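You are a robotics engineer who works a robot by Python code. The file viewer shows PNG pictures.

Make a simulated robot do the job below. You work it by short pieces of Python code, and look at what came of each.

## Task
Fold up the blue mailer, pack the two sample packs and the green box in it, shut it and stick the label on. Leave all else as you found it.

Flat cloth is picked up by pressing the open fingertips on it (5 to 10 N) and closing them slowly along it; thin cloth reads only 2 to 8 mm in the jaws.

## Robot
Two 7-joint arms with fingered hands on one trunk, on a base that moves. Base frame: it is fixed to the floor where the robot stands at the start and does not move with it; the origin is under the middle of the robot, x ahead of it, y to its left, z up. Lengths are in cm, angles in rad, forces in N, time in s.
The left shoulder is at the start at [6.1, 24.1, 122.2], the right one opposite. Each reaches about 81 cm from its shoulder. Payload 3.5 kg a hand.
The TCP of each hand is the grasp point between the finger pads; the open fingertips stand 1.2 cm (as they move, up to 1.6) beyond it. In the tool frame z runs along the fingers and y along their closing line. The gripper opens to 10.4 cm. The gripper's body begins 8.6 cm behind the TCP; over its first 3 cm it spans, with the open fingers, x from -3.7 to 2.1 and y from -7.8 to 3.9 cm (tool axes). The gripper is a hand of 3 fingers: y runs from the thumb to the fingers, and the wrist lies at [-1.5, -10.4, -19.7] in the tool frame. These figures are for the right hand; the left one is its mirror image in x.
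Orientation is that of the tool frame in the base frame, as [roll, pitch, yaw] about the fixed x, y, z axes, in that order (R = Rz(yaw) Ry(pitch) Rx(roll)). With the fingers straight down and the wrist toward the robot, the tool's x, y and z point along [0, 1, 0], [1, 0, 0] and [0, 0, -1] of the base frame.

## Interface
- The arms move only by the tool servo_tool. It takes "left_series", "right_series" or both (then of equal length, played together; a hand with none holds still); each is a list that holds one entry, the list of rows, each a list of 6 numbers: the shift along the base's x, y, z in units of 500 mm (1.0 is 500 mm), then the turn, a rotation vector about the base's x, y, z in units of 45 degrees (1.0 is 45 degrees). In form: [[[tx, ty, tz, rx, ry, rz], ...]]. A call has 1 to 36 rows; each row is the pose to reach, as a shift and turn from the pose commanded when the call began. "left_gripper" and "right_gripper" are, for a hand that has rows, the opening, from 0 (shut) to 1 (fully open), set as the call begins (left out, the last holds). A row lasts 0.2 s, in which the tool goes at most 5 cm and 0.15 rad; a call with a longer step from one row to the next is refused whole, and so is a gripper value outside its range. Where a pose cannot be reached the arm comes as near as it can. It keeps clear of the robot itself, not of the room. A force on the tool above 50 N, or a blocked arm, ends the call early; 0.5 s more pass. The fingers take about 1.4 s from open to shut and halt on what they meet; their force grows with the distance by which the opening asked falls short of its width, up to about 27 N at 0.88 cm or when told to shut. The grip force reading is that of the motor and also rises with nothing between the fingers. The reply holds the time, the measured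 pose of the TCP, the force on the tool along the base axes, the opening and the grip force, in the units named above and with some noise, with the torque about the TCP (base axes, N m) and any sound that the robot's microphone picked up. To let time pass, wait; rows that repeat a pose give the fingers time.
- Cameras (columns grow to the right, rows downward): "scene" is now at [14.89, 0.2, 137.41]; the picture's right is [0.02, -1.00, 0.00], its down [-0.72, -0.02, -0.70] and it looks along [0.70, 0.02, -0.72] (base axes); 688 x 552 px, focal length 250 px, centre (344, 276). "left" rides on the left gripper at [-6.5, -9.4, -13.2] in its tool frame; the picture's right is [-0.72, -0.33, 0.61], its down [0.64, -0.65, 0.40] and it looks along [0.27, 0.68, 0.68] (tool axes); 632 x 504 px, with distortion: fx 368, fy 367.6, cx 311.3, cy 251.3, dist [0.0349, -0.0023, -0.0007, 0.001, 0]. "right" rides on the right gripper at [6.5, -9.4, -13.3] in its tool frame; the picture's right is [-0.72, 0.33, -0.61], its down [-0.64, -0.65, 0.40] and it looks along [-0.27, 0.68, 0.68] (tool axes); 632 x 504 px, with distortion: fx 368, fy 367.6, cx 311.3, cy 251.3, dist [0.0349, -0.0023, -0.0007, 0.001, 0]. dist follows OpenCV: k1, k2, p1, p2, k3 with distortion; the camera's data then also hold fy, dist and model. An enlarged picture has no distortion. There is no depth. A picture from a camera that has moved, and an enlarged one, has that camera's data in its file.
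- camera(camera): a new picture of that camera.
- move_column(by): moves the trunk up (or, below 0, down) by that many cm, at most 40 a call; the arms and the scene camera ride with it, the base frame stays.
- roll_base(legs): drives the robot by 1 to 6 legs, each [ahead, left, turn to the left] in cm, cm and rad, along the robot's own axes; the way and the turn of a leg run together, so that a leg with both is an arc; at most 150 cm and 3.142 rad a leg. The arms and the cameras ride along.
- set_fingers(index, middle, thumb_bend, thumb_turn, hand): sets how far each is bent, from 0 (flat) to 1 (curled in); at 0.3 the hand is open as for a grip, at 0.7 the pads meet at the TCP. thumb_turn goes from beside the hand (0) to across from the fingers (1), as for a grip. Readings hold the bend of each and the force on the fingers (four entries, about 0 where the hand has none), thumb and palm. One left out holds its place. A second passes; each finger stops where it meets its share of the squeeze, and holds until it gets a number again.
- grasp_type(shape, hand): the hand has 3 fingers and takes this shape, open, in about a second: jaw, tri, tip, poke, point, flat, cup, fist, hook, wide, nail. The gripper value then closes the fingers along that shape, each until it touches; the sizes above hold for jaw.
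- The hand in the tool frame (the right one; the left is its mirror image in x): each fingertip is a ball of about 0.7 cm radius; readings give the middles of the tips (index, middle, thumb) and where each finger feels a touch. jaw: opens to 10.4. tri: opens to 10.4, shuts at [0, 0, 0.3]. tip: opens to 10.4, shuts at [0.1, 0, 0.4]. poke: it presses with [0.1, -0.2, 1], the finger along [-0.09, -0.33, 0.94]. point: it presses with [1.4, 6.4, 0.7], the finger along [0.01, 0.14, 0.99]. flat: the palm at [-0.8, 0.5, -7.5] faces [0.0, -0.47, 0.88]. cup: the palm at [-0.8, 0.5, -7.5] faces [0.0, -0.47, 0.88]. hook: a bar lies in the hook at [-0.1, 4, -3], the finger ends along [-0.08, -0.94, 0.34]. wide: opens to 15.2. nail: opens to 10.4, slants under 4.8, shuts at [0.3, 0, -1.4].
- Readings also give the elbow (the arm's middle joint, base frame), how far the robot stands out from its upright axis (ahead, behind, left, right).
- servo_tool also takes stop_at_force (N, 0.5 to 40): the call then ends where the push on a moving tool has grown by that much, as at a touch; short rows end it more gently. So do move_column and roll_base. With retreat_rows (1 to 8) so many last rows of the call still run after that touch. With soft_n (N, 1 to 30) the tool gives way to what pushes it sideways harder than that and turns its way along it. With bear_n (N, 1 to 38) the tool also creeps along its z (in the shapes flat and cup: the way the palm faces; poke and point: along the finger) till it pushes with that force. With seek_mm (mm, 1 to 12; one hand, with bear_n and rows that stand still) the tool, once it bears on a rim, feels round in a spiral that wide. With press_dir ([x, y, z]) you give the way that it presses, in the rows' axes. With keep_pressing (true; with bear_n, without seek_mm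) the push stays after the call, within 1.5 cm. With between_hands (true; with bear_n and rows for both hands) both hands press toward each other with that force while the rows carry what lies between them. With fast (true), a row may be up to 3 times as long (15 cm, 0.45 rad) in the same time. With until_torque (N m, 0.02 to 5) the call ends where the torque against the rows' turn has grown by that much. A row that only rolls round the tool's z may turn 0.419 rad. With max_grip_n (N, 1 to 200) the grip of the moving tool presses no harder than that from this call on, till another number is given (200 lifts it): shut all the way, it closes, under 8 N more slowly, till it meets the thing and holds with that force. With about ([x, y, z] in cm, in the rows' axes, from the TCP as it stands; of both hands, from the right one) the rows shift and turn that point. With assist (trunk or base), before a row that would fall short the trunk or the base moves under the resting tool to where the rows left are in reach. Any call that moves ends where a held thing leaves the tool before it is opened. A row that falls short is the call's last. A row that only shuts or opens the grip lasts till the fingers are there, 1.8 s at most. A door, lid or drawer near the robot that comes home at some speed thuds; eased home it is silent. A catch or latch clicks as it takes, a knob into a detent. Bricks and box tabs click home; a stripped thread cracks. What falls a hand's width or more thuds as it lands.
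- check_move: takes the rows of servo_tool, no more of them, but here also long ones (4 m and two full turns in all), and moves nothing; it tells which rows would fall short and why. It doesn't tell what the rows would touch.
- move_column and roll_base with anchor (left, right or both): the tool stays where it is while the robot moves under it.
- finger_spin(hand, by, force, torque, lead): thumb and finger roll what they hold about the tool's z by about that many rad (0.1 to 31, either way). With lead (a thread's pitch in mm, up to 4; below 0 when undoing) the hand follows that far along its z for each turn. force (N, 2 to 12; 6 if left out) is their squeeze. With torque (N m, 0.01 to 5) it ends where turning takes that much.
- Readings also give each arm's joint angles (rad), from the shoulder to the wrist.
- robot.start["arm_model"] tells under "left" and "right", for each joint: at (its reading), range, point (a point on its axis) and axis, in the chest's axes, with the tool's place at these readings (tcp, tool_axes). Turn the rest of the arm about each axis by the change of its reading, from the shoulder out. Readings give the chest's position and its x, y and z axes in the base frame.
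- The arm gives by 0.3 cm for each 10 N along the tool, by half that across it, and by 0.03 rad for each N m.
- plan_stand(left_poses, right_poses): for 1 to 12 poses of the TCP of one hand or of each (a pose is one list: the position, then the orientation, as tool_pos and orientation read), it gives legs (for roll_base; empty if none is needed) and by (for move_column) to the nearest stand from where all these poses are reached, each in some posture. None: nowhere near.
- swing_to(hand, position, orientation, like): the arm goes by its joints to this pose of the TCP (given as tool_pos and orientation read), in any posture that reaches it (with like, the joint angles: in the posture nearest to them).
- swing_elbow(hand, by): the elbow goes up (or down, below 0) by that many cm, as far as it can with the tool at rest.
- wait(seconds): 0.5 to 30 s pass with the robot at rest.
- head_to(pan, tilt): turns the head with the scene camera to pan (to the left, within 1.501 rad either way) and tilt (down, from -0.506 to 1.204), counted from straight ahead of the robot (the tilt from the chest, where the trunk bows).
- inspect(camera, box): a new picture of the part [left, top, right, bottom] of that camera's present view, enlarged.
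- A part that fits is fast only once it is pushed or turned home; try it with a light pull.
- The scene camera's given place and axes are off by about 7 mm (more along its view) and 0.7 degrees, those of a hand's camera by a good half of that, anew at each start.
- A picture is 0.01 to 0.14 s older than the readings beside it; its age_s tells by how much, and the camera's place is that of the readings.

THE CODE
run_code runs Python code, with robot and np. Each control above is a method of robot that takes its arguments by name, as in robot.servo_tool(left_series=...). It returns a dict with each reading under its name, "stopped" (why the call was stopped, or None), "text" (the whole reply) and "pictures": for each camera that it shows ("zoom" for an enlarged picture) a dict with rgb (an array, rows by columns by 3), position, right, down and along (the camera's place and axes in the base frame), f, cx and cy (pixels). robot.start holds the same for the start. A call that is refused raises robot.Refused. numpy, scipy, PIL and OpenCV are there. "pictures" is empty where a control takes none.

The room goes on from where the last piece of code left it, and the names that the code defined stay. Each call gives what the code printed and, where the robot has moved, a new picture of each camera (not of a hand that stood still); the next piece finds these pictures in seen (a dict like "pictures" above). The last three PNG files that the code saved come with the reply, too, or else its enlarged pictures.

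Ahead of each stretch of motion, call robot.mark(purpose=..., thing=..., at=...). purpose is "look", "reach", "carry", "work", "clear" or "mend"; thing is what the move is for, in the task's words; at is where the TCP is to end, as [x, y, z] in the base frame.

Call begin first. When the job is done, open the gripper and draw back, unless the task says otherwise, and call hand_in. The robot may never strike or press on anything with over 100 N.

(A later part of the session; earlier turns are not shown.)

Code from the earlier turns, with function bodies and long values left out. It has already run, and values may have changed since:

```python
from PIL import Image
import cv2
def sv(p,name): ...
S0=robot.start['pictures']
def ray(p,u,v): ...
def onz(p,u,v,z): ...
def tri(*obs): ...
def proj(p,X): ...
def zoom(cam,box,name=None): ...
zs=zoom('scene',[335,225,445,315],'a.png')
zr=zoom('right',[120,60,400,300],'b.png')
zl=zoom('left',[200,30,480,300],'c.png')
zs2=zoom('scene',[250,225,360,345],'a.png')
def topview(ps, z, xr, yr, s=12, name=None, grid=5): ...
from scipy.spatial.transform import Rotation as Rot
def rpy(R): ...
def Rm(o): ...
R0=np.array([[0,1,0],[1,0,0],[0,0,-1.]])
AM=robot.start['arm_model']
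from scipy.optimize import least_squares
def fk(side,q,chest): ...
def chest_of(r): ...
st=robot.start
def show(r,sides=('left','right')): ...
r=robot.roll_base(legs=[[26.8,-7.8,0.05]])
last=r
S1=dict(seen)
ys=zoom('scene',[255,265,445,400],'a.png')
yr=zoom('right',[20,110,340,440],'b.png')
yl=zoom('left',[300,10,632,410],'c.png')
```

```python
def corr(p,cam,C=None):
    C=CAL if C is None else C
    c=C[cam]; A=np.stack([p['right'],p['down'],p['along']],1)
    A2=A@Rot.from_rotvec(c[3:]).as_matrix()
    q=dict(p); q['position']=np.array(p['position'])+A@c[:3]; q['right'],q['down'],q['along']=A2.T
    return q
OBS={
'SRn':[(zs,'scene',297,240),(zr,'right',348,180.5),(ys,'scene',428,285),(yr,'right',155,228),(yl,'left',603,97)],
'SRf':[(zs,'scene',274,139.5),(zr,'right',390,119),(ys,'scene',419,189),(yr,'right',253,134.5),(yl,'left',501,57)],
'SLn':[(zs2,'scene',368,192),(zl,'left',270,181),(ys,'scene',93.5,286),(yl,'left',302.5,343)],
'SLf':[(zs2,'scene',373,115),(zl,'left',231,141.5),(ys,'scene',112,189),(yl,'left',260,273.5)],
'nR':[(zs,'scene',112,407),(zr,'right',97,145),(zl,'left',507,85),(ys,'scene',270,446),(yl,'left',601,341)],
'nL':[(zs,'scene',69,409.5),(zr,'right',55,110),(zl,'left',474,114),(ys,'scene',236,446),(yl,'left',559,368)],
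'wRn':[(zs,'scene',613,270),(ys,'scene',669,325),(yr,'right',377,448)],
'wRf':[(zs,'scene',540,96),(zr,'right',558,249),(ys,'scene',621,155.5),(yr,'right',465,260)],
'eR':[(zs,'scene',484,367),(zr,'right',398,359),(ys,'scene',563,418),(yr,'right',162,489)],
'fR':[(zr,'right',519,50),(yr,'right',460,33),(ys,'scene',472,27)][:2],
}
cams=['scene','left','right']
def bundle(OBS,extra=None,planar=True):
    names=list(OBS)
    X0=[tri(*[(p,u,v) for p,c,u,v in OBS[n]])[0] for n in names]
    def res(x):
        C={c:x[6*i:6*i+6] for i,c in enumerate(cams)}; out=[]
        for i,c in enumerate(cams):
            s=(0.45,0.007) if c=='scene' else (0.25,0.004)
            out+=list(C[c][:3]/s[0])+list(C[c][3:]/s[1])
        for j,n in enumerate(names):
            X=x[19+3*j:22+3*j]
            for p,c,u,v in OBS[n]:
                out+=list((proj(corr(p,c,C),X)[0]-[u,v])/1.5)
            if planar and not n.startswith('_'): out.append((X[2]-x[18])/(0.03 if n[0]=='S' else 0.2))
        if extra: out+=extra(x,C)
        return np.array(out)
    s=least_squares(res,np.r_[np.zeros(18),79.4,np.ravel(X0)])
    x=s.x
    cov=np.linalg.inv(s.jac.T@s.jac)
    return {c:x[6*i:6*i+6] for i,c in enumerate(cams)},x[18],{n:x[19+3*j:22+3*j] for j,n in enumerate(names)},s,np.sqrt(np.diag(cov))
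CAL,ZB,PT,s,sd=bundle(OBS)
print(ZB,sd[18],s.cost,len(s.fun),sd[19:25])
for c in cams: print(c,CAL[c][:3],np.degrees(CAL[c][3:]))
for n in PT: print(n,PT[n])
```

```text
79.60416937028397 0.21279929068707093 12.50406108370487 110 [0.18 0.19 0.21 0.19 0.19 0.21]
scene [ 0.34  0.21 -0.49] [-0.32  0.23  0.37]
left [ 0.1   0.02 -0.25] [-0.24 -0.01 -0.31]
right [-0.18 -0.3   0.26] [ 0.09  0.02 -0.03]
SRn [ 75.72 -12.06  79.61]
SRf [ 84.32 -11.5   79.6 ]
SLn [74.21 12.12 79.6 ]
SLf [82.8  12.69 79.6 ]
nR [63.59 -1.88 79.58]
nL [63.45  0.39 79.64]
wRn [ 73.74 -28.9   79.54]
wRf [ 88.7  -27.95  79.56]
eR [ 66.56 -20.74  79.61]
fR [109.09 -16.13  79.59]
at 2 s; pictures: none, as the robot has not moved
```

```python
class Fr:
    def __init__(s,x,y,h,z=79.6): s.o=np.array([x,y,z]); s.h=h; s.R=Rot.from_euler('z',h).as_matrix()
    def w(s,p): return s.o+np.array(p,float)@s.R.T
    def b(s,p): return (np.array(p,float)-s.o)@s.R
B=Fr(79.26,0.31,np.radians(3.65))
def topB(ps,Z,xr,yr,s=16,name=None,grid=2,F=None):
    F=F or B
    H=int((xr[1]-xr[0])*s);W=int((yr[1]-yr[0])*s)
    xs=xr[1]-(np.arange(H)+.5)/s; ys_=yr[1]-(np.arange(W)+.5)/s
    X,Y=np.meshgrid(xs,ys_,indexing='ij')
    P=F.w(np.stack([X.ravel(),Y.ravel(),np.full(X.size,Z)],1))
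    out=np.zeros((H,W,3),np.uint8)
    for p in ps:
        uv=proj(p,P).astype(np.float32)
        im=cv2.remap(p['rgb'],uv[:,0].reshape(H,W),uv[:,1].reshape(H,W),cv2.INTER_CUBIC)
        h,w=p['rgb'].shape[:2]
        m=((uv[:,0]>1)&(uv[:,0]<w-2)&(uv[:,1]>1)&(uv[:,1]<h-2)&((P-p['position'])@p['along']>0)).reshape(H,W)
        out[m]=im[m]
    if grid:
        ov=out.copy()
        gx=range(int(np.ceil(xr[0]/grid))*grid,int(xr[1])+1,grid); gy=range(int(np.ceil(yr[0]/grid))*grid,int(yr[1])+1,grid)
        for x in gx: v=int((xr[1]-x)*s); cv2.line(ov,(0,v),(W,v),(255,255,0),1)
        for y in gy: u=int((yr[1]-y)*s); cv2.line(ov,(u,0),(u,H),(255,255,0),1)
        out=cv2.addWeighted(out,.85,ov,.15,0)
        for x in gx: v=int((xr[1]-x)*s); cv2.putText(out,str(x),(2,v+4),0,.4,(255,0,0),1)
        for y in gy: u=int((yr[1]-y)*s); cv2.putText(out,str(y),(u-8,12),0,.4,(255,0,0),1)
    if name: Image.fromarray(out).save(name)
    return out
def Z(cam,box,name=None): return corr(zoom(cam,box,name),cam)
y2=Z('scene',[270,225,400,300])
topB([corr(S1['scene'],'scene'),y2,corr(ys,'scene')],0,(-26,44),(-36,34),s=17,name='a.png');
topB([corr(yr,'right')],0,(-18,26),(-32,-8),s=26,name='b.png',grid=1);
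for n in PT: print(n,B.b(PT[n]))
```

```text
SRn [ -4.32 -12.12   0.01]
SRf [  4.3  -12.11   0.  ]
SLn [-4.29 12.11  0.  ]
SLf [ 4.32 12.13  0.  ]
nR [-15.78  -1.19  -0.02]
nL [-15.77   1.09   0.04]
wRn [ -7.37 -28.8   -0.06]
wRf [  7.62 -28.81  -0.04]
eR [-14.01 -20.19   0.01]
fR [ 28.72 -18.31  -0.01]
at 2 s; pictures: a.png, b.png
```

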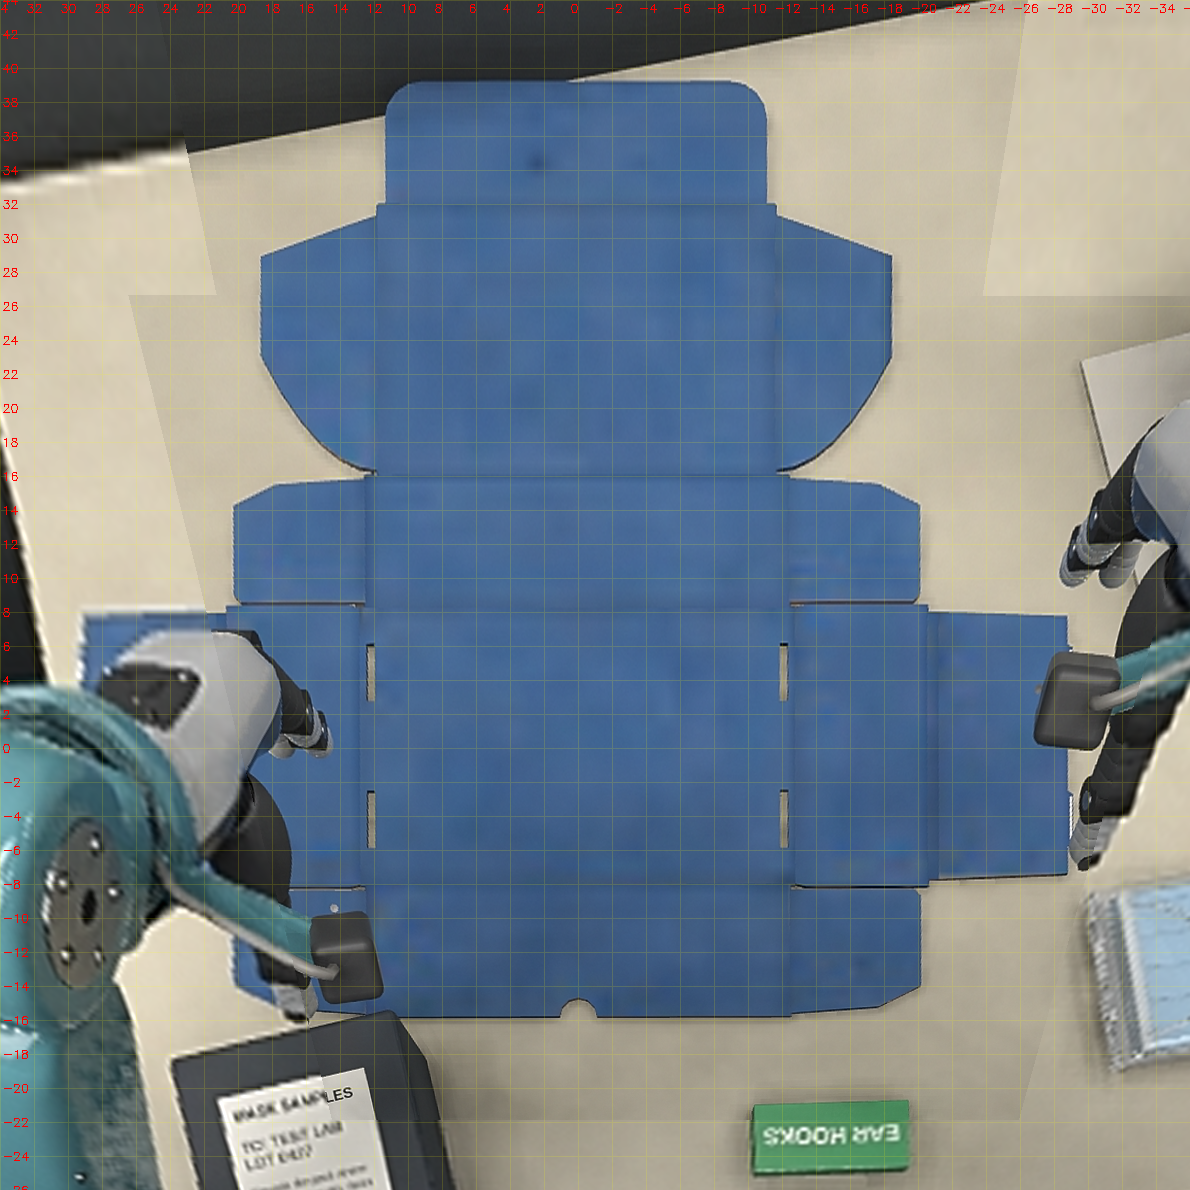

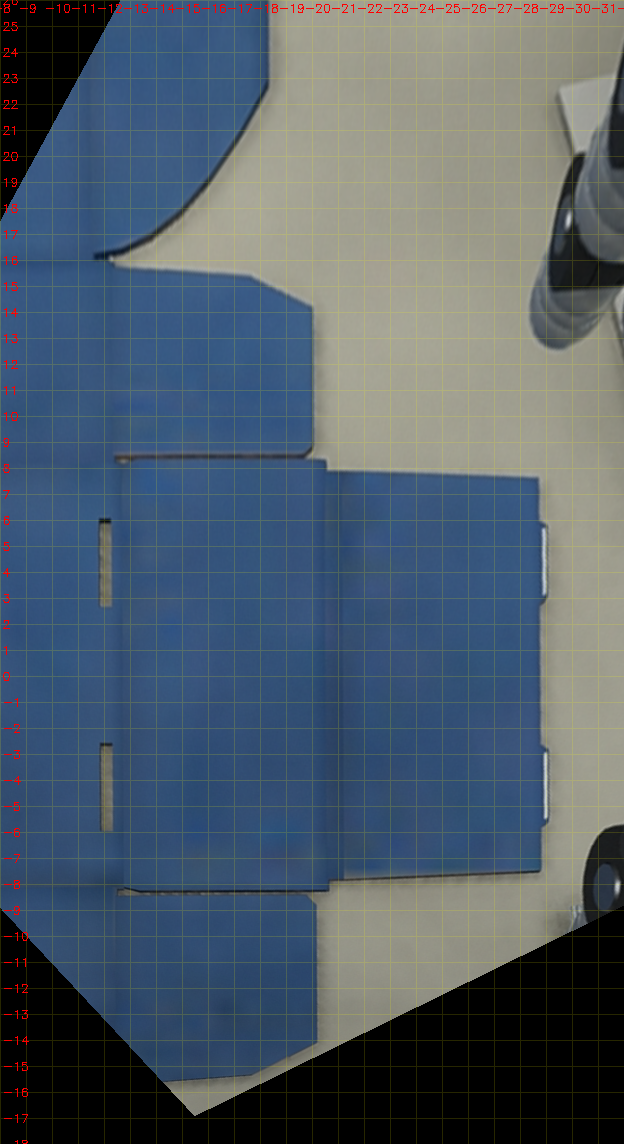

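```python
from scipy.spatial.transform import Slerp, RotationSpline
from scipy.interpolate import PchipInterpolator
rad=np.radians
def RH(yaw=0,tilt=0,lean=0,F=None):
    F=F or B
    return Rot.from_euler('z',F.h+rad(yaw)).as_matrix()@Rot.from_euler('y',-rad(tilt)).as_matrix()@Rot.from_euler('x',rad(lean)).as_matrix()@R0
ST=dict(last)
def upd(r):
    global last
    last=r
    for k,v in r.items():
        if k not in('pictures',): ST[k]=v
    return r
def pose(s): return np.array(ST[s+'_tool_pos'],float),Rm(ST[s+'_orientation'])
def tips(s):
    p,R=pose(s); return p+np.array(ST[s+'_fingertips'])@R.T
def dense(s,wps,start=None,N=400):
    p0,Rs=start or pose(s)
    P=[p0]+[np.array(w[0],float) for w in wps]; Q=[Rs]
    for w in wps: Q.append(Q[-1] if (len(w)<2 or w[1] is None) else w[1])
    P=np.array(P); Q=Rot.from_matrix(np.array(Q))
    d=np.maximum(np.linalg.norm(np.diff(P,axis=0),axis=1),(Q[1:]*Q[:-1].inv()).magnitude()*25)+1e-3
    t=np.r_[0,np.cumsum(d)]; t/=t[-1]; tt=np.linspace(0,1,N)
    PP=PchipInterpolator(t,P)(tt) if len(P)>2 else P[0]+np.outer(tt,P[1]-P[0])
    return PP,Slerp(t,Q)(tt)
def sample(PP,QQ,v,w,n=None,ease=True):
    c=np.r_[0,np.cumsum(np.maximum(np.linalg.norm(np.diff(PP,axis=0),axis=1)/v,(QQ[1:]*QQ[:-1].inv()).magnitude()/w)+1e-9)]
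    k=1.0 if ease else 0
    n=n or max(1,int(np.ceil(c[-1]+k)))
    wt=np.ones(n)
    if ease and n>2: wt[0]=wt[-1]=.5
    u=np.cumsum(wt)/wt.sum()*c[-1]; idx=np.interp(u,c,np.arange(len(c)))
    P=np.stack([np.interp(idx,np.arange(len(c)),PP[:,i]) for i in range(3)],1)
    return P,Slerp(np.arange(len(c)),QQ)(np.clip(idx,0,len(c)-1))
def torows(s,P,Q,start=None):
    p0,Rs=start or pose(s)
    return np.c_[(P-p0)/50,(Q*Rot.from_matrix(Rs).inv()).as_rotvec()/rad(45)].tolist()
def plan(left=None,right=None,v=4.0,w=0.13,hold=0,ease=True):
    D={s:dense(s,x) for s,x in(('left',left),('right',right)) if x}
    n=max(len(sample(*d,v,w,ease=ease)[0]) for d in D.values())
    out={}
    for s,d in D.items():
        rows=torows(s,*sample(*d,v,w,n,ease)); out[s+'_series']=[rows+[rows[-1]]*hold]
    return out
def chk(left=None,right=None,**k):
    a=plan(left,right,**k); r=robot.check_move(**a); print(len(list(a.values())[0][0]),'rows:',r['text']); return r
def showB(sides=('left','right')):
    for s in sides:
        print(s,'B',B.b(pose(s)[0]),'tips',B.b(tips(s)).round(2).tolist(),'F',ST[s+'_contact_force'],'open',ST[s+'_opening'],'g',ST[s+'_gripper_force'],'ff',ST[s+'_finger forces'],'elb',ST[s+'_elbow'],'q',ST[s+'_joint angles'])
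def extra(r):
    if r.get('stopped'): print('STOPPED',r['stopped'])
    known=('clock','left_','right_','trunk travel','robot x','stands out','chest ','head pan')
    for l in r['text'].split('\n'):
        if not l.startswith(known): print('  >',l)
def go(left=None,right=None,v=4.0,w=0.13,hold=0,ease=True,quiet=False,**k):
    a=plan(left,right,v,w,hold,ease); r=upd(robot.servo_tool(**a,**k)); extra(r)
    if not quiet: showB([s for s,x in(('left',left),('right',right)) if x])
    return r
def mark(p,t,at): robot.mark(purpose=p,thing=t,at=[round(float(x),1) for x in at])
chk(left=[(B.w([2,6,4]),RH(-35,0)),(B.w([2,6,1]),)],right=[(B.w([-14.5,-5,6]),RH(0,15)),(B.w([-14.5,-5,0]),),(B.w([-2,-5,6]),)]);
```

```text
12 rows: every row is in reach
left fingertips at the last pose, as now bent (base frame): [[85.4, 2.9, 80.2], [86.4, 4.3, 80.1], [75.7, 9.5, 80.3]]
right fingertips at the last pose, as now bent (base frame): [[83.2, -3.9, 86.8], [83.5, -5.6, 86.7], [72.0, -5.2, 83.9]]
at 2 s; pictures: scene
```

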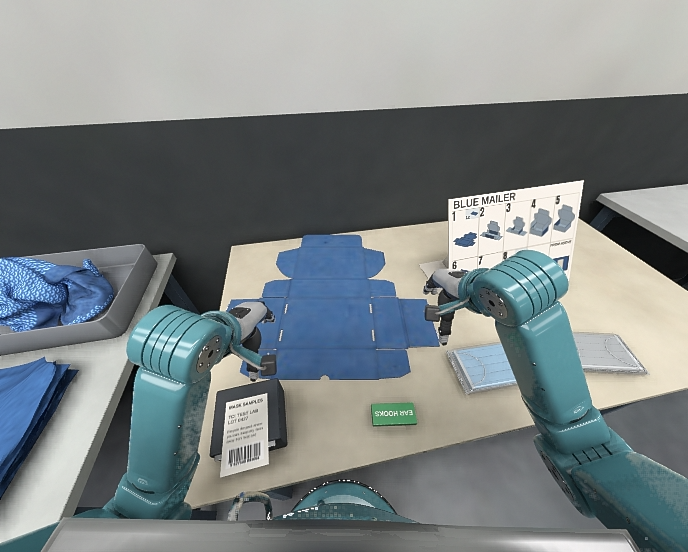

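```python
mark("reach","blue mailer",B.w([-15,-5,4]))
r=upd(robot.grasp_type(shape="nail",hand="right")); print(ST['right_fingertips'],ST['right_bend'],ST['right_opening'])
go(left=[(B.w([-2,7,8]),RH(-28,0)),(B.w([2,6,2.2]),RH(-35,0))],right=[(B.w([-14,-8,9]),RH(0,12)),(B.w([-15,-5,3.5]),RH(0,15))],left_gripper=0.12,right_gripper=0.35)
print(ST['right_fingertips'],ST['right_bend'],ST['left_fingertips'],ST['chest position'])
```

```text
[[0.02, 5.83, 0.16], [-0.9, -0.27, -4.61], [-0.02, -5.94, 0.21]] [0.31, 0.92, 0.3, 0.97] 9.81
  > left joints allow a turn about the tool's z of: [1.396, -1.396]
  > right joints allow a turn about the tool's z of: [0.349, -5.236]
left B [1.94 5.88 2.08] tips [[2.28, 4.96, 1.82], [3.62, 6.16, 1.83], [1.11, 6.38, 1.97]] F [-1.2, 0.3, -0.3] open 1.57 g 9.1 ff [0.1, 0.0, 0.0, 0.1, 0.1, 0.0] elb [47.13, 23.47, 96.97] q [0.585, 0.236, -0.499, 1.518, 0.494, -1.187, -0.112]
right B [-14.93  -5.13   3.49] tips [[-13.09, -4.98, 5.57], [-16.57, -6.02, 8.02], [-17.84, -5.04, 4.37]] F [0.1, 0.4, -0.2] open 3.52 g 0.1 ff [0.0, 0.0, 0.1, 0.0, 0.0, 0.0] elb [39.2, -33.21, 92.4] q [0.237, 0.168, -1.08, 2.019, -0.599, -1.471, 1.03]
[[0.16, 2.31, -1.53], [-0.88, -0.41, -4.8], [0.08, -2.59, -1.6]] [0.7, 0.93, 0.45, 1.0] [[-0.56, 0.81, 0.26], [1.19, 1.22, 0.25], [-0.06, -0.97, 0.11]] [30.91, -6.98, 122.34]
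at 5 s; pictures: scene, right, left
```

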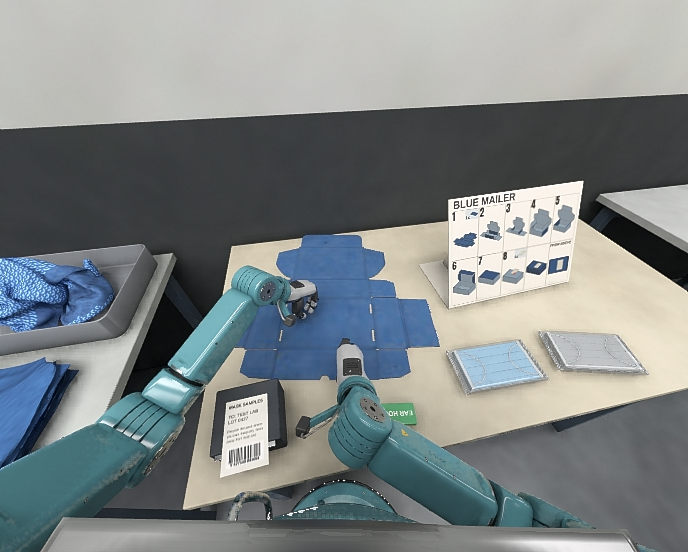

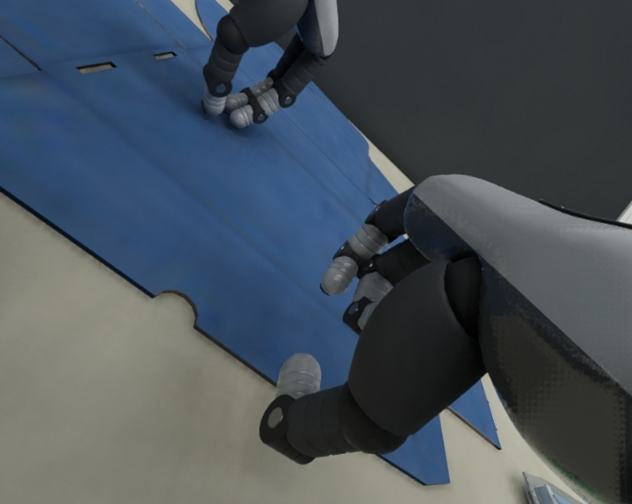

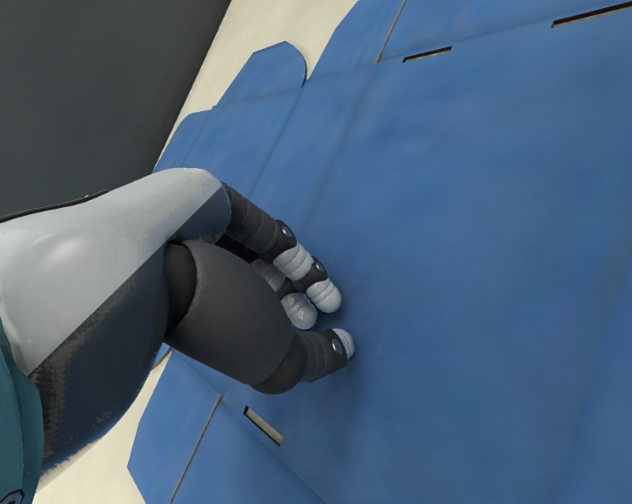

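```python
S2=dict(seen)
za=Z('right',[230,230,400,480],'a.png')
pR,RR=pose('right')
def tool_on_x(p,u,v,x,side='right'):
    pT,RT=pose(side); o,d=ray(p,u,v); o=(o-pT)@RT; d=d@RT; return o+d*(x-o[0])/d[0]
pc=corr(S2['right'],'right')
print('thumb IP',tool_on_x(pc,275,417,0.95),'tip',tool_on_x(pc,300,374,0.08))
print('index DIP',tool_on_x(pc,345,250,1.0),'tip',tool_on_x(pc,336,280,0.16))
print(proj(pc,tips('right')),proj(pc,tips('left')))
zp=Z('scene',[435,300,665,420],'b.png')
topB([corr(S2['scene'],'scene'),zp],1.0,(-30,14),(-78,-22),s=17,name='c.png');
```

```text
thumb IP [ 0.95 -4.97 -2.2 ] tip [ 0.08 -2.65 -1.12]
index DIP [ 1.    3.06 -2.43] tip [ 0.16  2.45 -1.17]
[[340.24 279.35]
 [398.75 317.51]
 [307.94 370.37]] [[236.82 112.62]
 [230.67  97.93]
 [218.22 100.24]]
at 5 s; pictures: a.png, b.png, c.png
```

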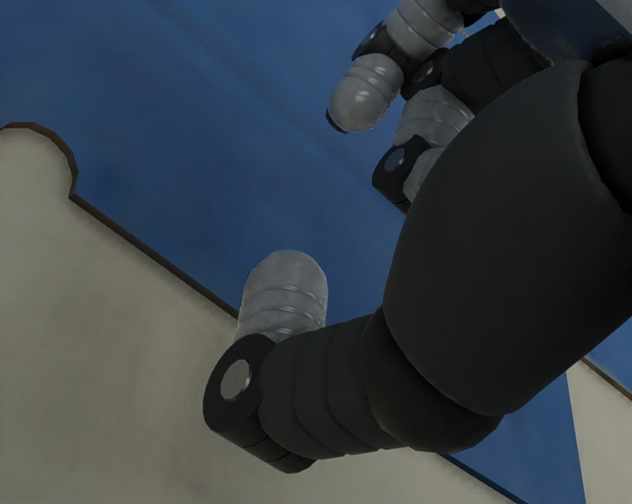

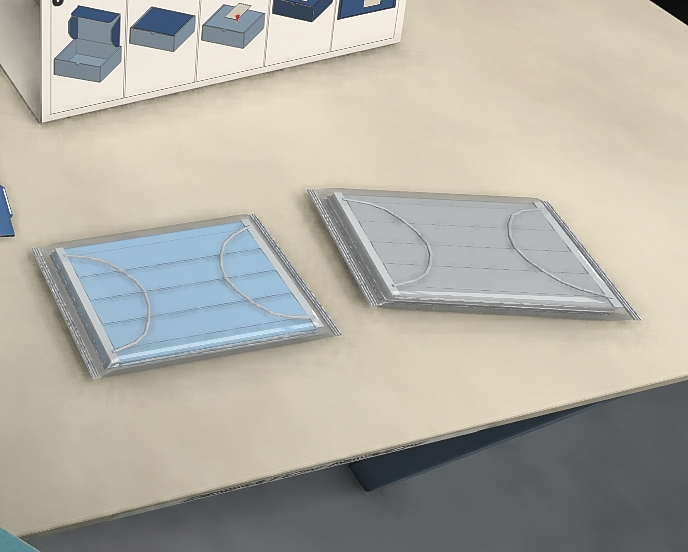

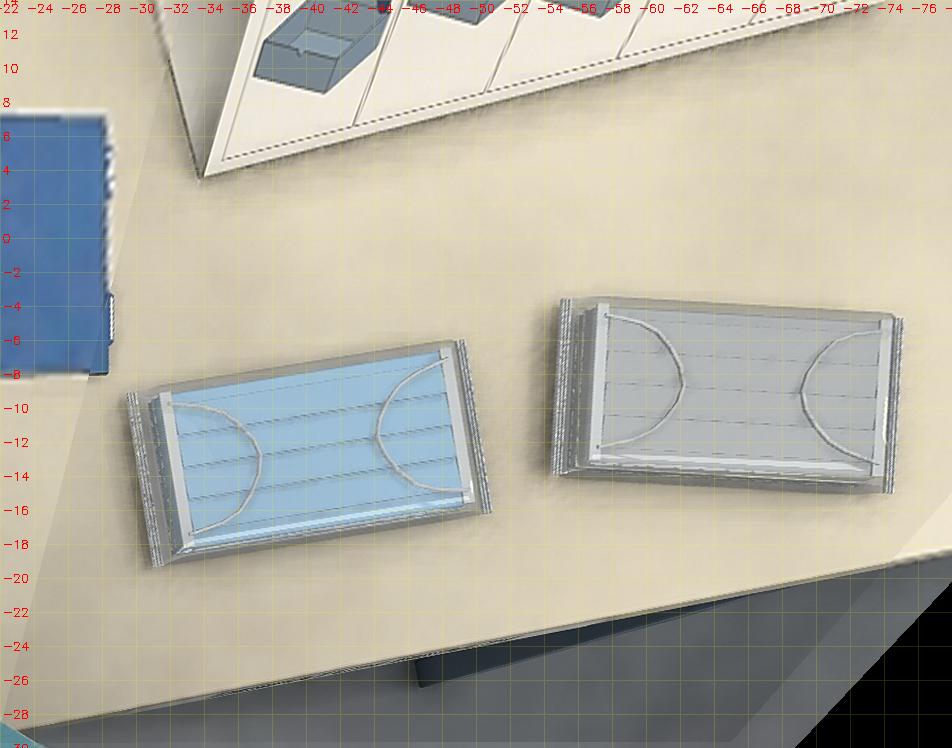

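```python
xa=zoom('right',[60,30,290,150],'a.png')
xb=zoom('left',[230,260,400,460],'b.png')
xc=zoom('left',[370,0,632,110],'c.png')
xr_=zoom('right',[130,230,400,480])
print(proj(corr(xa,'right'),tips('left')),proj(corr(xb,'left'),tips('left')))
Image.fromarray(np.vstack([xc['rgb'],xr_['rgb']])).save('c.png')
```

```text
[[483.97 311.36]
 [467.16 271.11]
 [432.7  277.66]] [[342.34 114.27]
 [271.5  150.6 ]
 [351.55 202.5 ]]
at 5 s; pictures: a.png, b.png, c.png
```

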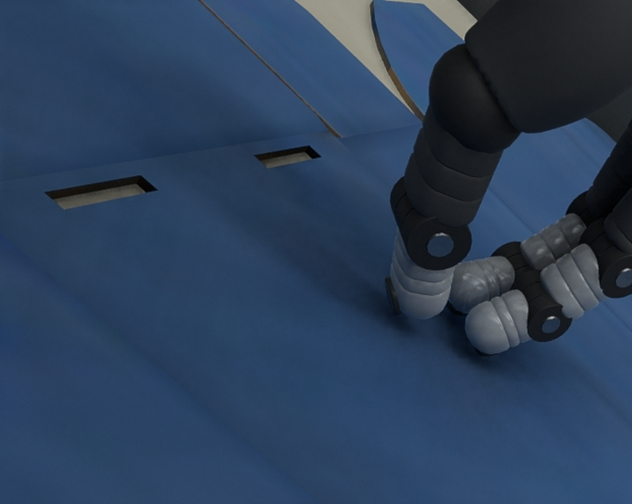

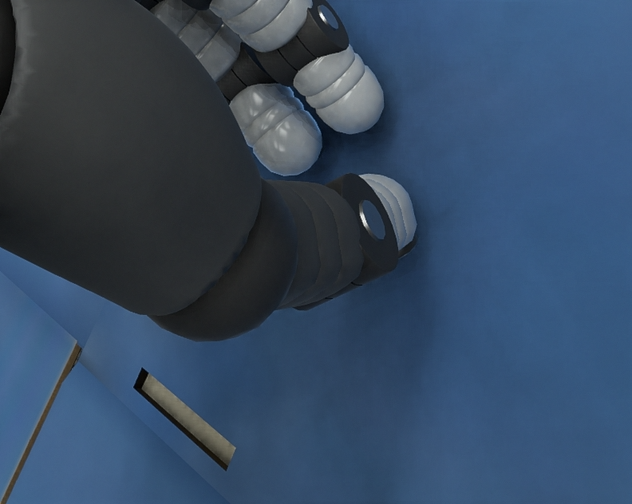

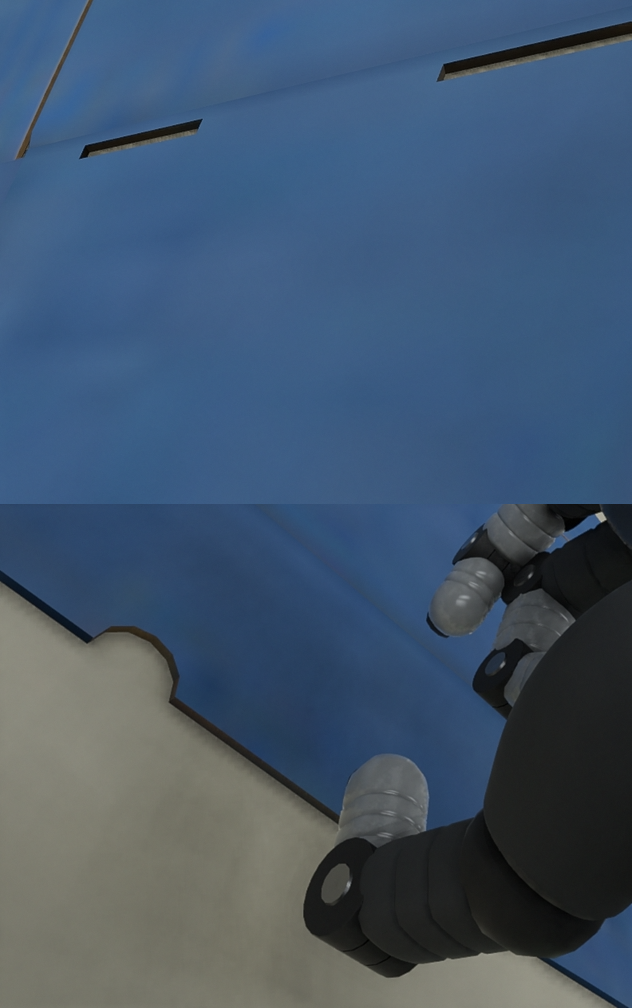

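```python
OBS['SLn']+=[(xa,'right',101,191.5),(xb,'left',186,418)]
OBS['SLf']+=[(xa,'right',287.5,156.5)]
OBS['SRf']+=[(xc,'left',141,138)]
OBS['nR']+=[(xr_,'right',171,194)]
OBS['nL']+=[(xr_,'right',90,134)]
CAL,ZB,PT,s,sd=bundle(OBS)
print(ZB,sd[18],s.cost,len(s.fun))
for c in cams: print(c,CAL[c][:3],np.degrees(CAL[c][3:]))
for n in PT: print(n,B.b(PT[n]))
def still(side,n=3,**k):
    r=upd(robot.servo_tool(**{side+'_series':[[[0]*6]*n]},**k)); extra(r); showB([side]); return r
mark("work","blue mailer",B.w([2,6,1.0]))
still('left',5,bear_n=8,keep_pressing=True);
```

```text
79.34140315336101 0.14988620073009049 2378.7332613332114 122
scene [ 6.22 -0.27 -1.09] [-0.1  -1.17  2.34]
left [ 4.13  0.28 -1.17] [ 2.86 -1.34 -5.13]
right [3.11 1.68 1.29] [-0.45 -0.4   0.93]
SRn [ -3.67 -16.11  -0.21]
SRf [  3.99 -16.1   -0.3 ]
SLn [-0.94  9.15 -0.35]
SLf [ 6.53  8.73 -0.2 ]
nR [-15.82  -5.04   0.91]
nL [-15.8   -2.84   0.96]
wRn [ -7.13 -32.81  -0.6 ]
wRf [  7.92 -32.98  -0.44]
eR [-13.81 -24.05  -0.2 ]
fR [ 29.38 -22.75  -0.31]
  > left joints allow a turn about the tool's z of: [1.222, -1.396]
left B [2.01 5.81 1.96] tips [[2.82, 4.53, 1.57], [3.77, 6.02, 1.6], [0.95, 6.58, 1.62]] F [1.3, -0.8, 9.0] open 1.27 g 0.0 ff [1.3, 0.1, 0.1, 0.0, 7.9, 0.0] elb [47.17, 23.44, 96.71] q [0.583, 0.232, -0.499, 1.508, 0.492, -1.169, -0.117]
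at 7 s; pictures: scene, left
```

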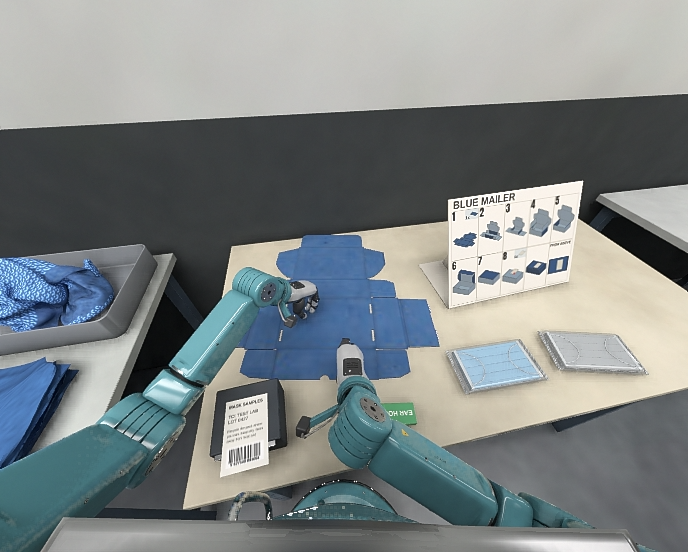

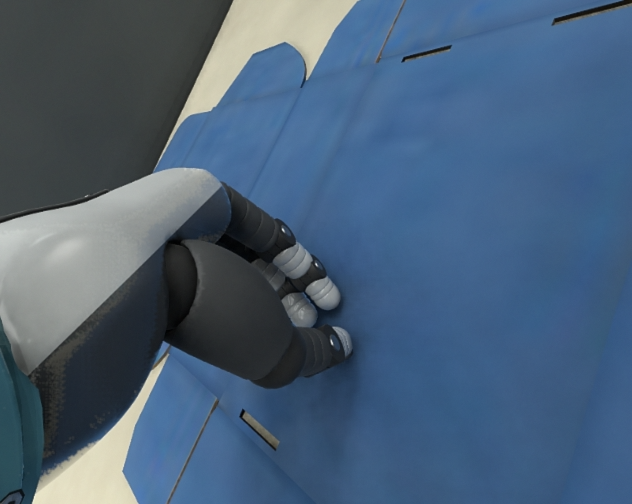

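```python
OBS['SLn']=OBS['SLn'][:-1]; OBS['SLf']+=[(xb,'left',186,418)]
CAL,ZB,PT,s,sd=bundle(OBS)
print(ZB,sd[18],s.cost,len(s.fun))
for c in cams: print(c,CAL[c][:3],np.degrees(CAL[c][3:]))
for n in PT: print(n,B.b(PT[n]))
print(last['text'])
xd=Z('right',[170,50,290,146],'a.png')
print(proj(xd,tips('left')))
```

```text
79.92907515556087 0.14873568921959757 18.110428217602472 122
scene [ 0.48  0.38 -0.7 ] [-0.17  0.28  0.36]
left [ 0.21 -0.01 -0.57] [-0.1  -0.04 -0.34]
right [-0.21 -0.17  0.05] [ 0.1   0.33 -0.08]
SRn [ -4.56 -12.29   0.33]
SRf [  4.06 -12.29   0.33]
SLn [-4.52 11.87  0.33]
SLf [ 4.07 11.88  0.33]
nR [-15.98  -1.37   0.24]
nL [-15.98   0.86   0.29]
wRn [ -7.59 -28.92   0.24]
wRf [  7.36 -28.95   0.31]
eR [-14.2  -20.34   0.27]
fR [ 28.44 -18.51   0.34]
clock: 6.8
left_tool_pos: [80.9, 6.24, 81.56]
left_orientation: [3.136, -0.001, 1.026]
left_contact_force: [1.3, -0.8, 9.0]
left_mean force: [0.13, 0.57, 6.17]
left_still pressing with: 8
left_wrist_torque: [0.04, 0.06, -0.02]
left_opening: 1.27
left_gripper_force: 0.0
left_shape: jaw
left_bend: [0.65, 0.66, 0.66, 1.0]
left_finger forces: [1.3, 0.1, 0.1, 0.0, 7.9, 0.0]
left_fingertips: [[-0.59, 1.39, 0.4], [1.17, 1.32, 0.37], [0.02, -1.31, 0.33]]
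left_touch: [[-0.91, 1.43, 1.23], -, [-0.28, -1.67, 1.21]]
left_joint angles: [0.583, 0.232, -0.499, 1.508, 0.492, -1.169, -0.117]
left_elbow: [47.17, 23.44, 96.71]
right_tool_pos: [64.66, -5.76, 83.1]
right_orientation: [2.88, -0.002, 1.632]
right_contact_force: [0.0, 0.1, 0.5]
right_mean force: [-0.09, -0.09, 0.1]
right_wrist_torque: [0.01, -0.02, 0.01]
right_opening: 3.62
right_gripper_force: 0.0
right_shape: nail
right_bend: [0.66, 0.93, 0.46, 1.0]
right_finger forces: [0.1, 0.0, 0.0, 0.1, 0.0, 0.0]
right_fingertips: [[0.12, 2.58, -1.38], [-0.99, -0.43, -4.68], [0.13, -2.6, -1.56]]
right_joint angles: [0.237, 0.168, -1.08, 2.019, -0.597, -1.471, 1.03]
right_elbow: [39.2, -33.21, 92.4]
left joints allow a turn about the tool's z of: [1.222, -1.396]
trunk travel left (down, up): [-31.8, 43.6]
robot x, y, heading: [26.98, -7.4, 0.055]
stands out: [60.1, 24.0, 36.6, 33.6]
chest position: [30.96, -7.07, 122.42]
chest axes: [[0.9924, 0.049, -0.1125], [-0.0493, 0.9988, 0.0002], [0.1124, 0.0054, 0.9936]]
head pan, tilt: [0.023, 0.801]
[[369.21 346.61]
 [316.42 261.96]
 [221.71 268.02]]
at 7 s; pictures: a.png
```

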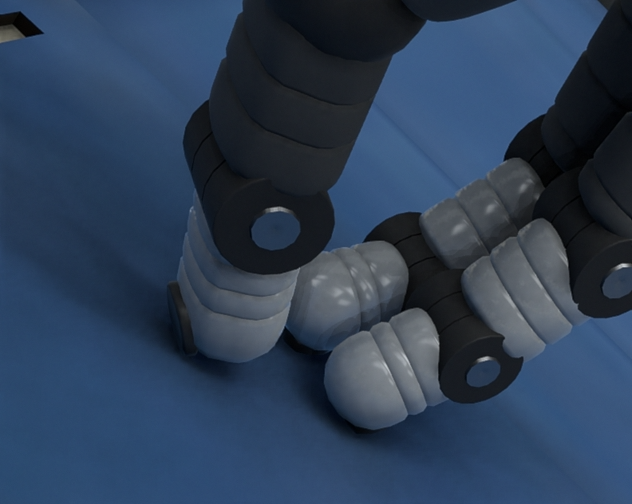

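```python
CAL,ZB,PT,s,sd=bundle(OBS,extra=lambda x,C:[(x[18]-80.3)/0.08])
print(ZB,sd[18],s.cost,len(s.fun))
for c in cams: print(c,CAL[c][:3],np.degrees(CAL[c][3:]))
c=np.mean([PT[n] for n in('SRn','SRf','SLn','SLf')],0)
d=(PT['SLn']+PT['SLf']-PT['SRn']-PT['SRf']); h=np.arctan2(-d[0],d[1])
B=Fr(c[0],c[1],h,80.3); print(B.o,np.degrees(h))
for n in PT: print(n,B.b(PT[n]))
r=robot.camera(camera='right'); print(r['text'],r.keys())
pc=corr(r['pictures']['right'],'right')
print('thumb IP',tool_on_x(pc,275,417,1.0),'tip',tool_on_x(pc,300,374,0.1))
print('index DIP',tool_on_x(pc,345,250,0.9),'tip',tool_on_x(pc,335,282,0.12))
print(proj(pc,tips('right')),proj(pc,tips('left')))
# open jaw, from the start picture
pT,RT=np.array(st['right_tool_pos']),Rm(st['right_orientation']); p0=corr(S0['right'],'right')
def tx(u,v,x):
    o,d=ray(p0,u,v); o=(o-pT)@RT; d=d@RT; return o+d*(x-o[0])/d[0]
print('open: thumb IP',tx(263,425,0.9),'tip',tx(243,462,0),'index DIP',tx(329,237,1.4),'tip',tx(325,246,0.6))
```

```text
80.21677906594327 0.07044632832414734 20.521524749569235 123
scene [ 0.43  0.23 -0.81] [-0.13  0.31  0.3 ]
left [ 0.03 -0.1  -0.73] [-0.07 -0.02 -0.39]
right [-0.01 -0.33 -0.07] [ 0.09  0.3  -0.09]
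[79.04  0.08 80.3 ] 3.6873337219049733
SRn [ -4.3  -12.08  -0.09]
SRf [  4.3  -12.07  -0.08]
SLn [-4.29 12.08 -0.08]
SLf [ 4.29 12.07 -0.08]
nR [-15.72  -1.15  -0.19]
nL [-15.72   1.08  -0.14]
wRn [ -7.31 -28.7   -0.18]
wRf [  7.63 -28.73  -0.12]
eR [-13.91 -20.12  -0.18]
fR [ 28.66 -18.3   -0.09]
taken dict_keys(['stopped', 'text', 'taken', 'pictures'])
thumb IP [ 1.   -5.18 -2.81] tip [ 0.1  -2.87 -1.68]
index DIP [ 0.9   2.97 -2.79] tip [ 0.12  2.12 -1.62]
[[334.44 276.99]
 [389.56 319.55]
 [299.99 367.98]] [[238.31 118.9 ]
 [228.26 102.66]
 [210.11 103.93]]
open: thumb IP [ 0.9  -5.26 -1.72] tip [ 0.   -5.95  0.38] index DIP [ 1.4   4.55 -1.25] tip [0.6  5.77 0.52]
at 7 s; pictures: none, as the robot has not moved
```

```python
TH=np.array([0.1,-2.65,-1.6])
def at_tip(pB,R,tip): return (B.w(pB)-R@tip,R)
R1=RH(0,9)
tp=at_tip([-17.3,-5,1.3],R1,TH)
mark("reach","front wall of the blue mailer",tp[0])
go(right=[tp],v=1.5)
still('right',5,bear_n=2.5,press_dir=[0,0,-1])
print(ST['right_touch'],ST['right_fingertips'],ST['right_mean force'])
Z('right',[220,300,400,460],'a.png');
```

```text
> right joints allow a turn about the tool's z of: [0.349, -4.887]
right B [-14.29  -5.19   0.08] tips [[-11.96, -5.07, 1.85], [-15.45, -6.2, 4.63], [-17.11, -5.07, 1.21]] F [0.3, -0.9, -0.8] open 3.62 g 0.0 ff [0.0, 0.0, 0.0, 0.1, 0.0, 0.0] elb [39.75, -32.94, 92.52] q [0.248, 0.159, -1.03, 1.948, -0.485, -1.449, 1.005]
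  > right joints allow a turn about the tool's z of: [0.349, -3.84]
right B [-14.4   -5.18  -0.46] tips [[-12.08, -5.06, 1.32], [-15.57, -6.19, 4.09], [-17.22, -5.07, 0.66]] F [-0.7, 0.3, -0.4] open 3.62 g 0.0 ff [0.0, 0.0, 0.0, 0.1, 0.0, 0.0] elb [39.81, -33.16, 92.57] q [0.243, 0.161, -1.03, 1.934, -0.489, -1.431, 1.014]
Traceback (most recent call last):
  File "code22", line 9, in <module>
    print(ST['right_touch'],ST['right_fingertips'],ST['right_mean force'])
          ~~^^^^^^^^^^^^^^^
KeyError: 'right_touch'
at 9 s; pictures: scene, right
```

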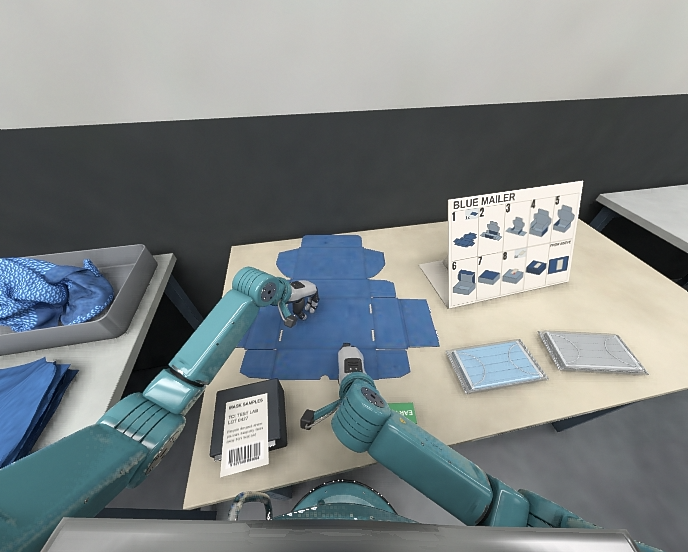

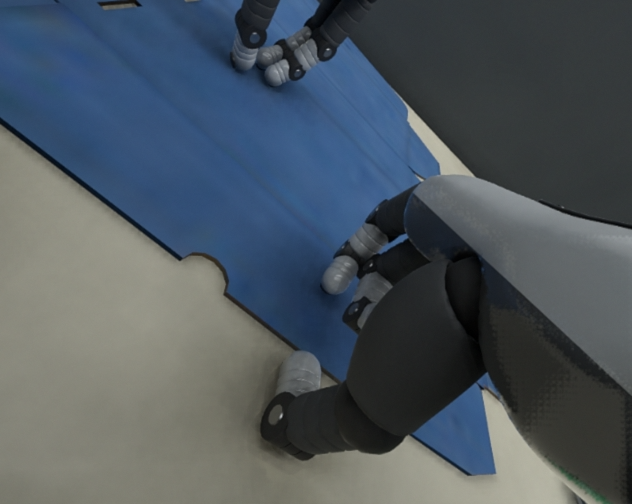

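```python
def upd(r):
    global last
    last=r
    for k in ('left_touch','right_touch'): ST[k]=None
    for k,v in r.items():
        if k not in('pictures',): ST[k]=v
    return r
def shiftrows(ds):  # list of box-frame shifts, cm
    return [[list(B.R@np.array(d,float)/50)+[0,0,0] for d in ds]]
def sv_(side,ds,**k):
    r=upd(robot.servo_tool(**{side+'_series':shiftrows(ds)},**k)); extra(r); showB([side]); print('touch',ST[side+'_touch']); return r
mark("work","front wall of the blue mailer",B.w([-13,-5,-0.6]))
sv_('right',[[0,0,0]]*3+[[x,0,0] for x in (0.2,0.4,0.6,0.8,1.0,1.2,1.4)],bear_n=3,press_dir=[0,0,-1])
Z('right',[180,220,400,460],'a.png');
```

```text
> right joints allow a turn about the tool's z of: [0.349, -3.84]
right B [-13.04  -5.14  -0.58] tips [[-10.7, -5.02, 1.19], [-14.19, -6.15, 3.97], [-15.86, -4.94, 0.51]] F [-4.7, -0.1, 4.6] open 3.73 g 0.1 ff [0.0, 0.1, 0.0, 0.0, 5.8, 0.0] elb [40.07, -32.55, 92.67] q [0.267, 0.15, -1.009, 1.899, -0.463, -1.412, 1.002]
touch [None, None, [-0.25, -2.62, -0.73]]
at 12 s; pictures: scene, right, a.png
```

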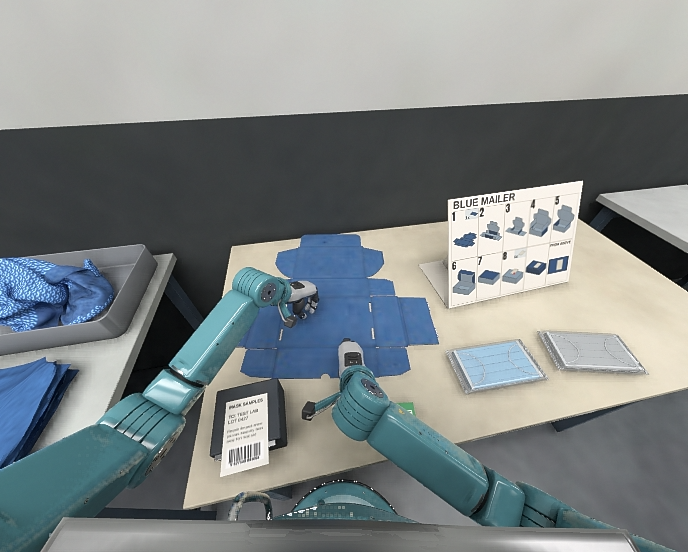

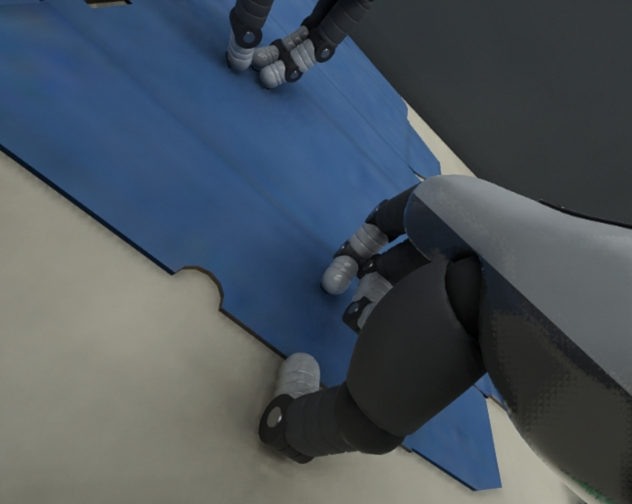

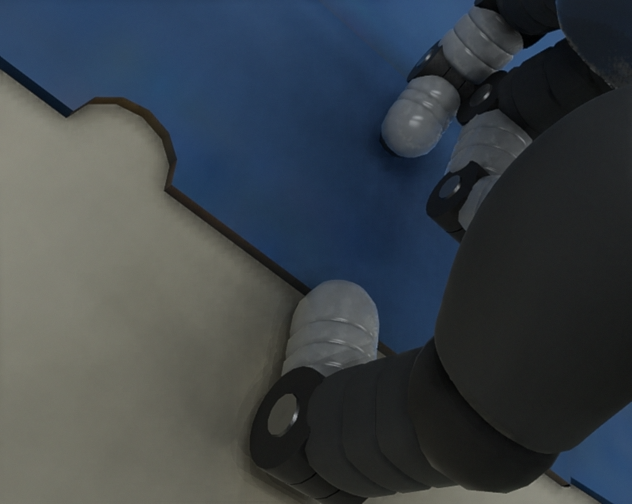

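```python
def rot_about(P,o,a,ang): return (np.array(P,float)-o)@Rot.from_rotvec(np.array(a,float)*rad(ang)).as_matrix().T+o
def model(fw=0,bw=0,lid=0,tuck=0,ef=(0,0),eb=(0,0),sw=(0,0),s1=(0,0),s2=(0,0),fl=(0,0)):
    # index 0 = right (Y<0), 1 = left; angles in degrees, inner faces
    M={}
    def P(l): return np.array([[x,y,0.] for x,y in l])
    M['base']=P([(-8.1,-12.7),(8.1,-12.7),(8.1,12.7),(-8.1,12.7)])
    F_=lambda X:rot_about(X,np.array([-8.1,0,0]),[0,1,0],fw)
    K_=lambda X:rot_about(X,np.array([8.1,0,0]),[0,-1,0],bw)
    L_=lambda X:K_(rot_about(X,np.array([15.9,0,0]),[0,-1,0],lid))
    M['front']=F_(P([(-8.1,-12.4),(-15.72,-12.4),(-15.72,-1.1),(-14.7,0),(-15.72,1.1),(-15.72,12.4),(-8.1,12.4)]))
    M['back']=K_(P([(8.1,-12.4),(15.9,-12.4),(15.9,12.4),(8.1,12.4)]))
    M['lid']=L_(P([(15.9,-11.65),(31.9,-11.65),(31.9,11.65),(15.9,11.65)]))
    M['tuck']=L_(rot_about(P([(31.9,-11.15),(37.3,-11.15),(38.6,-10.6),(39.1,-9.3),(39.1,9.3),(38.6,10.6),(37.3,11.15),(31.9,11.15)]),np.array([31.9,0,0]),[0,-1,0],tuck))
    for i,g in enumerate((-1,1)):
        H=lambda X,y,a:rot_about(X,np.array([0,g*y,0]),[g,0,0],a)
        ear=[(8.4,12.4),(8.4,20.1),(14,20.1),(15.3,17.6),(15.6,12.4)]
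        M['ef%d'%i]=F_(H(P([(-x,g*y) for x,y in ear]),12.4,ef[i]))
        M['eb%d'%i]=K_(H(P([(x,g*y) for x,y in ear]),12.4,eb[i]))
        M['fl%d'%i]=L_(H(P([(x,g*y) for x,y in[(16.2,11.65),(16.6,13.2),(17.6,14.6),(19.5,16.2),(22.8,18.35),(28.8,18.35),(31.2,11.65)]]),11.65,fl[i]))
        M['out%d'%i]=H(P([(-8.25,g*12.7),(-8.25,g*20.55),(8.25,g*20.55),(8.25,g*12.7)]),12.7,sw[i])
        M['in%d'%i]=H(H(H(P([(-7.8,g*21.2),(-7.47,g*28.72),(7.47,g*28.72),(7.8,g*21.2)]),21.2,s2[i]),20.55,s1[i]),12.7,sw[i])
        for j in(-1,1): M['slot%d%d'%(i,j)]=P([(j*2.65,g*11.85),(j*5.95,g*11.85),(j*5.95,g*12.3),(j*2.65,g*12.3)])
    return M
def overlay(p,M,name,F=None,k=1.0):
    F=F or B; im=cv2.resize(p['rgb'],None,fx=k,fy=k,interpolation=cv2.INTER_CUBIC) if k!=1 else p['rgb'].copy()
    for n,X in M.items():
        W=F.w(X)
        if ((W-p['position'])@p['along']).min()<1: continue
        uv=(proj(p,W)+.5)*k-.5; cv2.polylines(im,[np.round(uv*16).astype(np.int32)],True,(255,60,0),1,cv2.LINE_AA,4)
    Image.fromarray(im).save(name)
q1=Z('scene',[235,225,445,395]); overlay(q1,model(),'a.png',k=1.6)
q2=corr(seen['right'],'right'); overlay(q2,model(),'b.png',k=1.6)
showB(['left']); print(ST['left_touch'],ST.get('left_still pressing with'))
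```

```text
left B [2.22 5.98 1.18] tips [[2.95, 4.72, 0.76], [3.97, 6.18, 0.82], [1.25, 6.85, 0.94]] F [-0.6, 0.2, 7.8] open 1.3 g 0.0 ff [2.2, 0.1, 0.0, 0.1, 5.7, 0.0] elb [47.17, 23.44, 96.71] q [0.583, 0.232, -0.499, 1.51, 0.492, -1.173, -0.117]
[[-0.98, 1.37, 1.22], None, [-0.18, -1.64, 1.21]] 8
at 12 s; pictures: a.png, b.png
```

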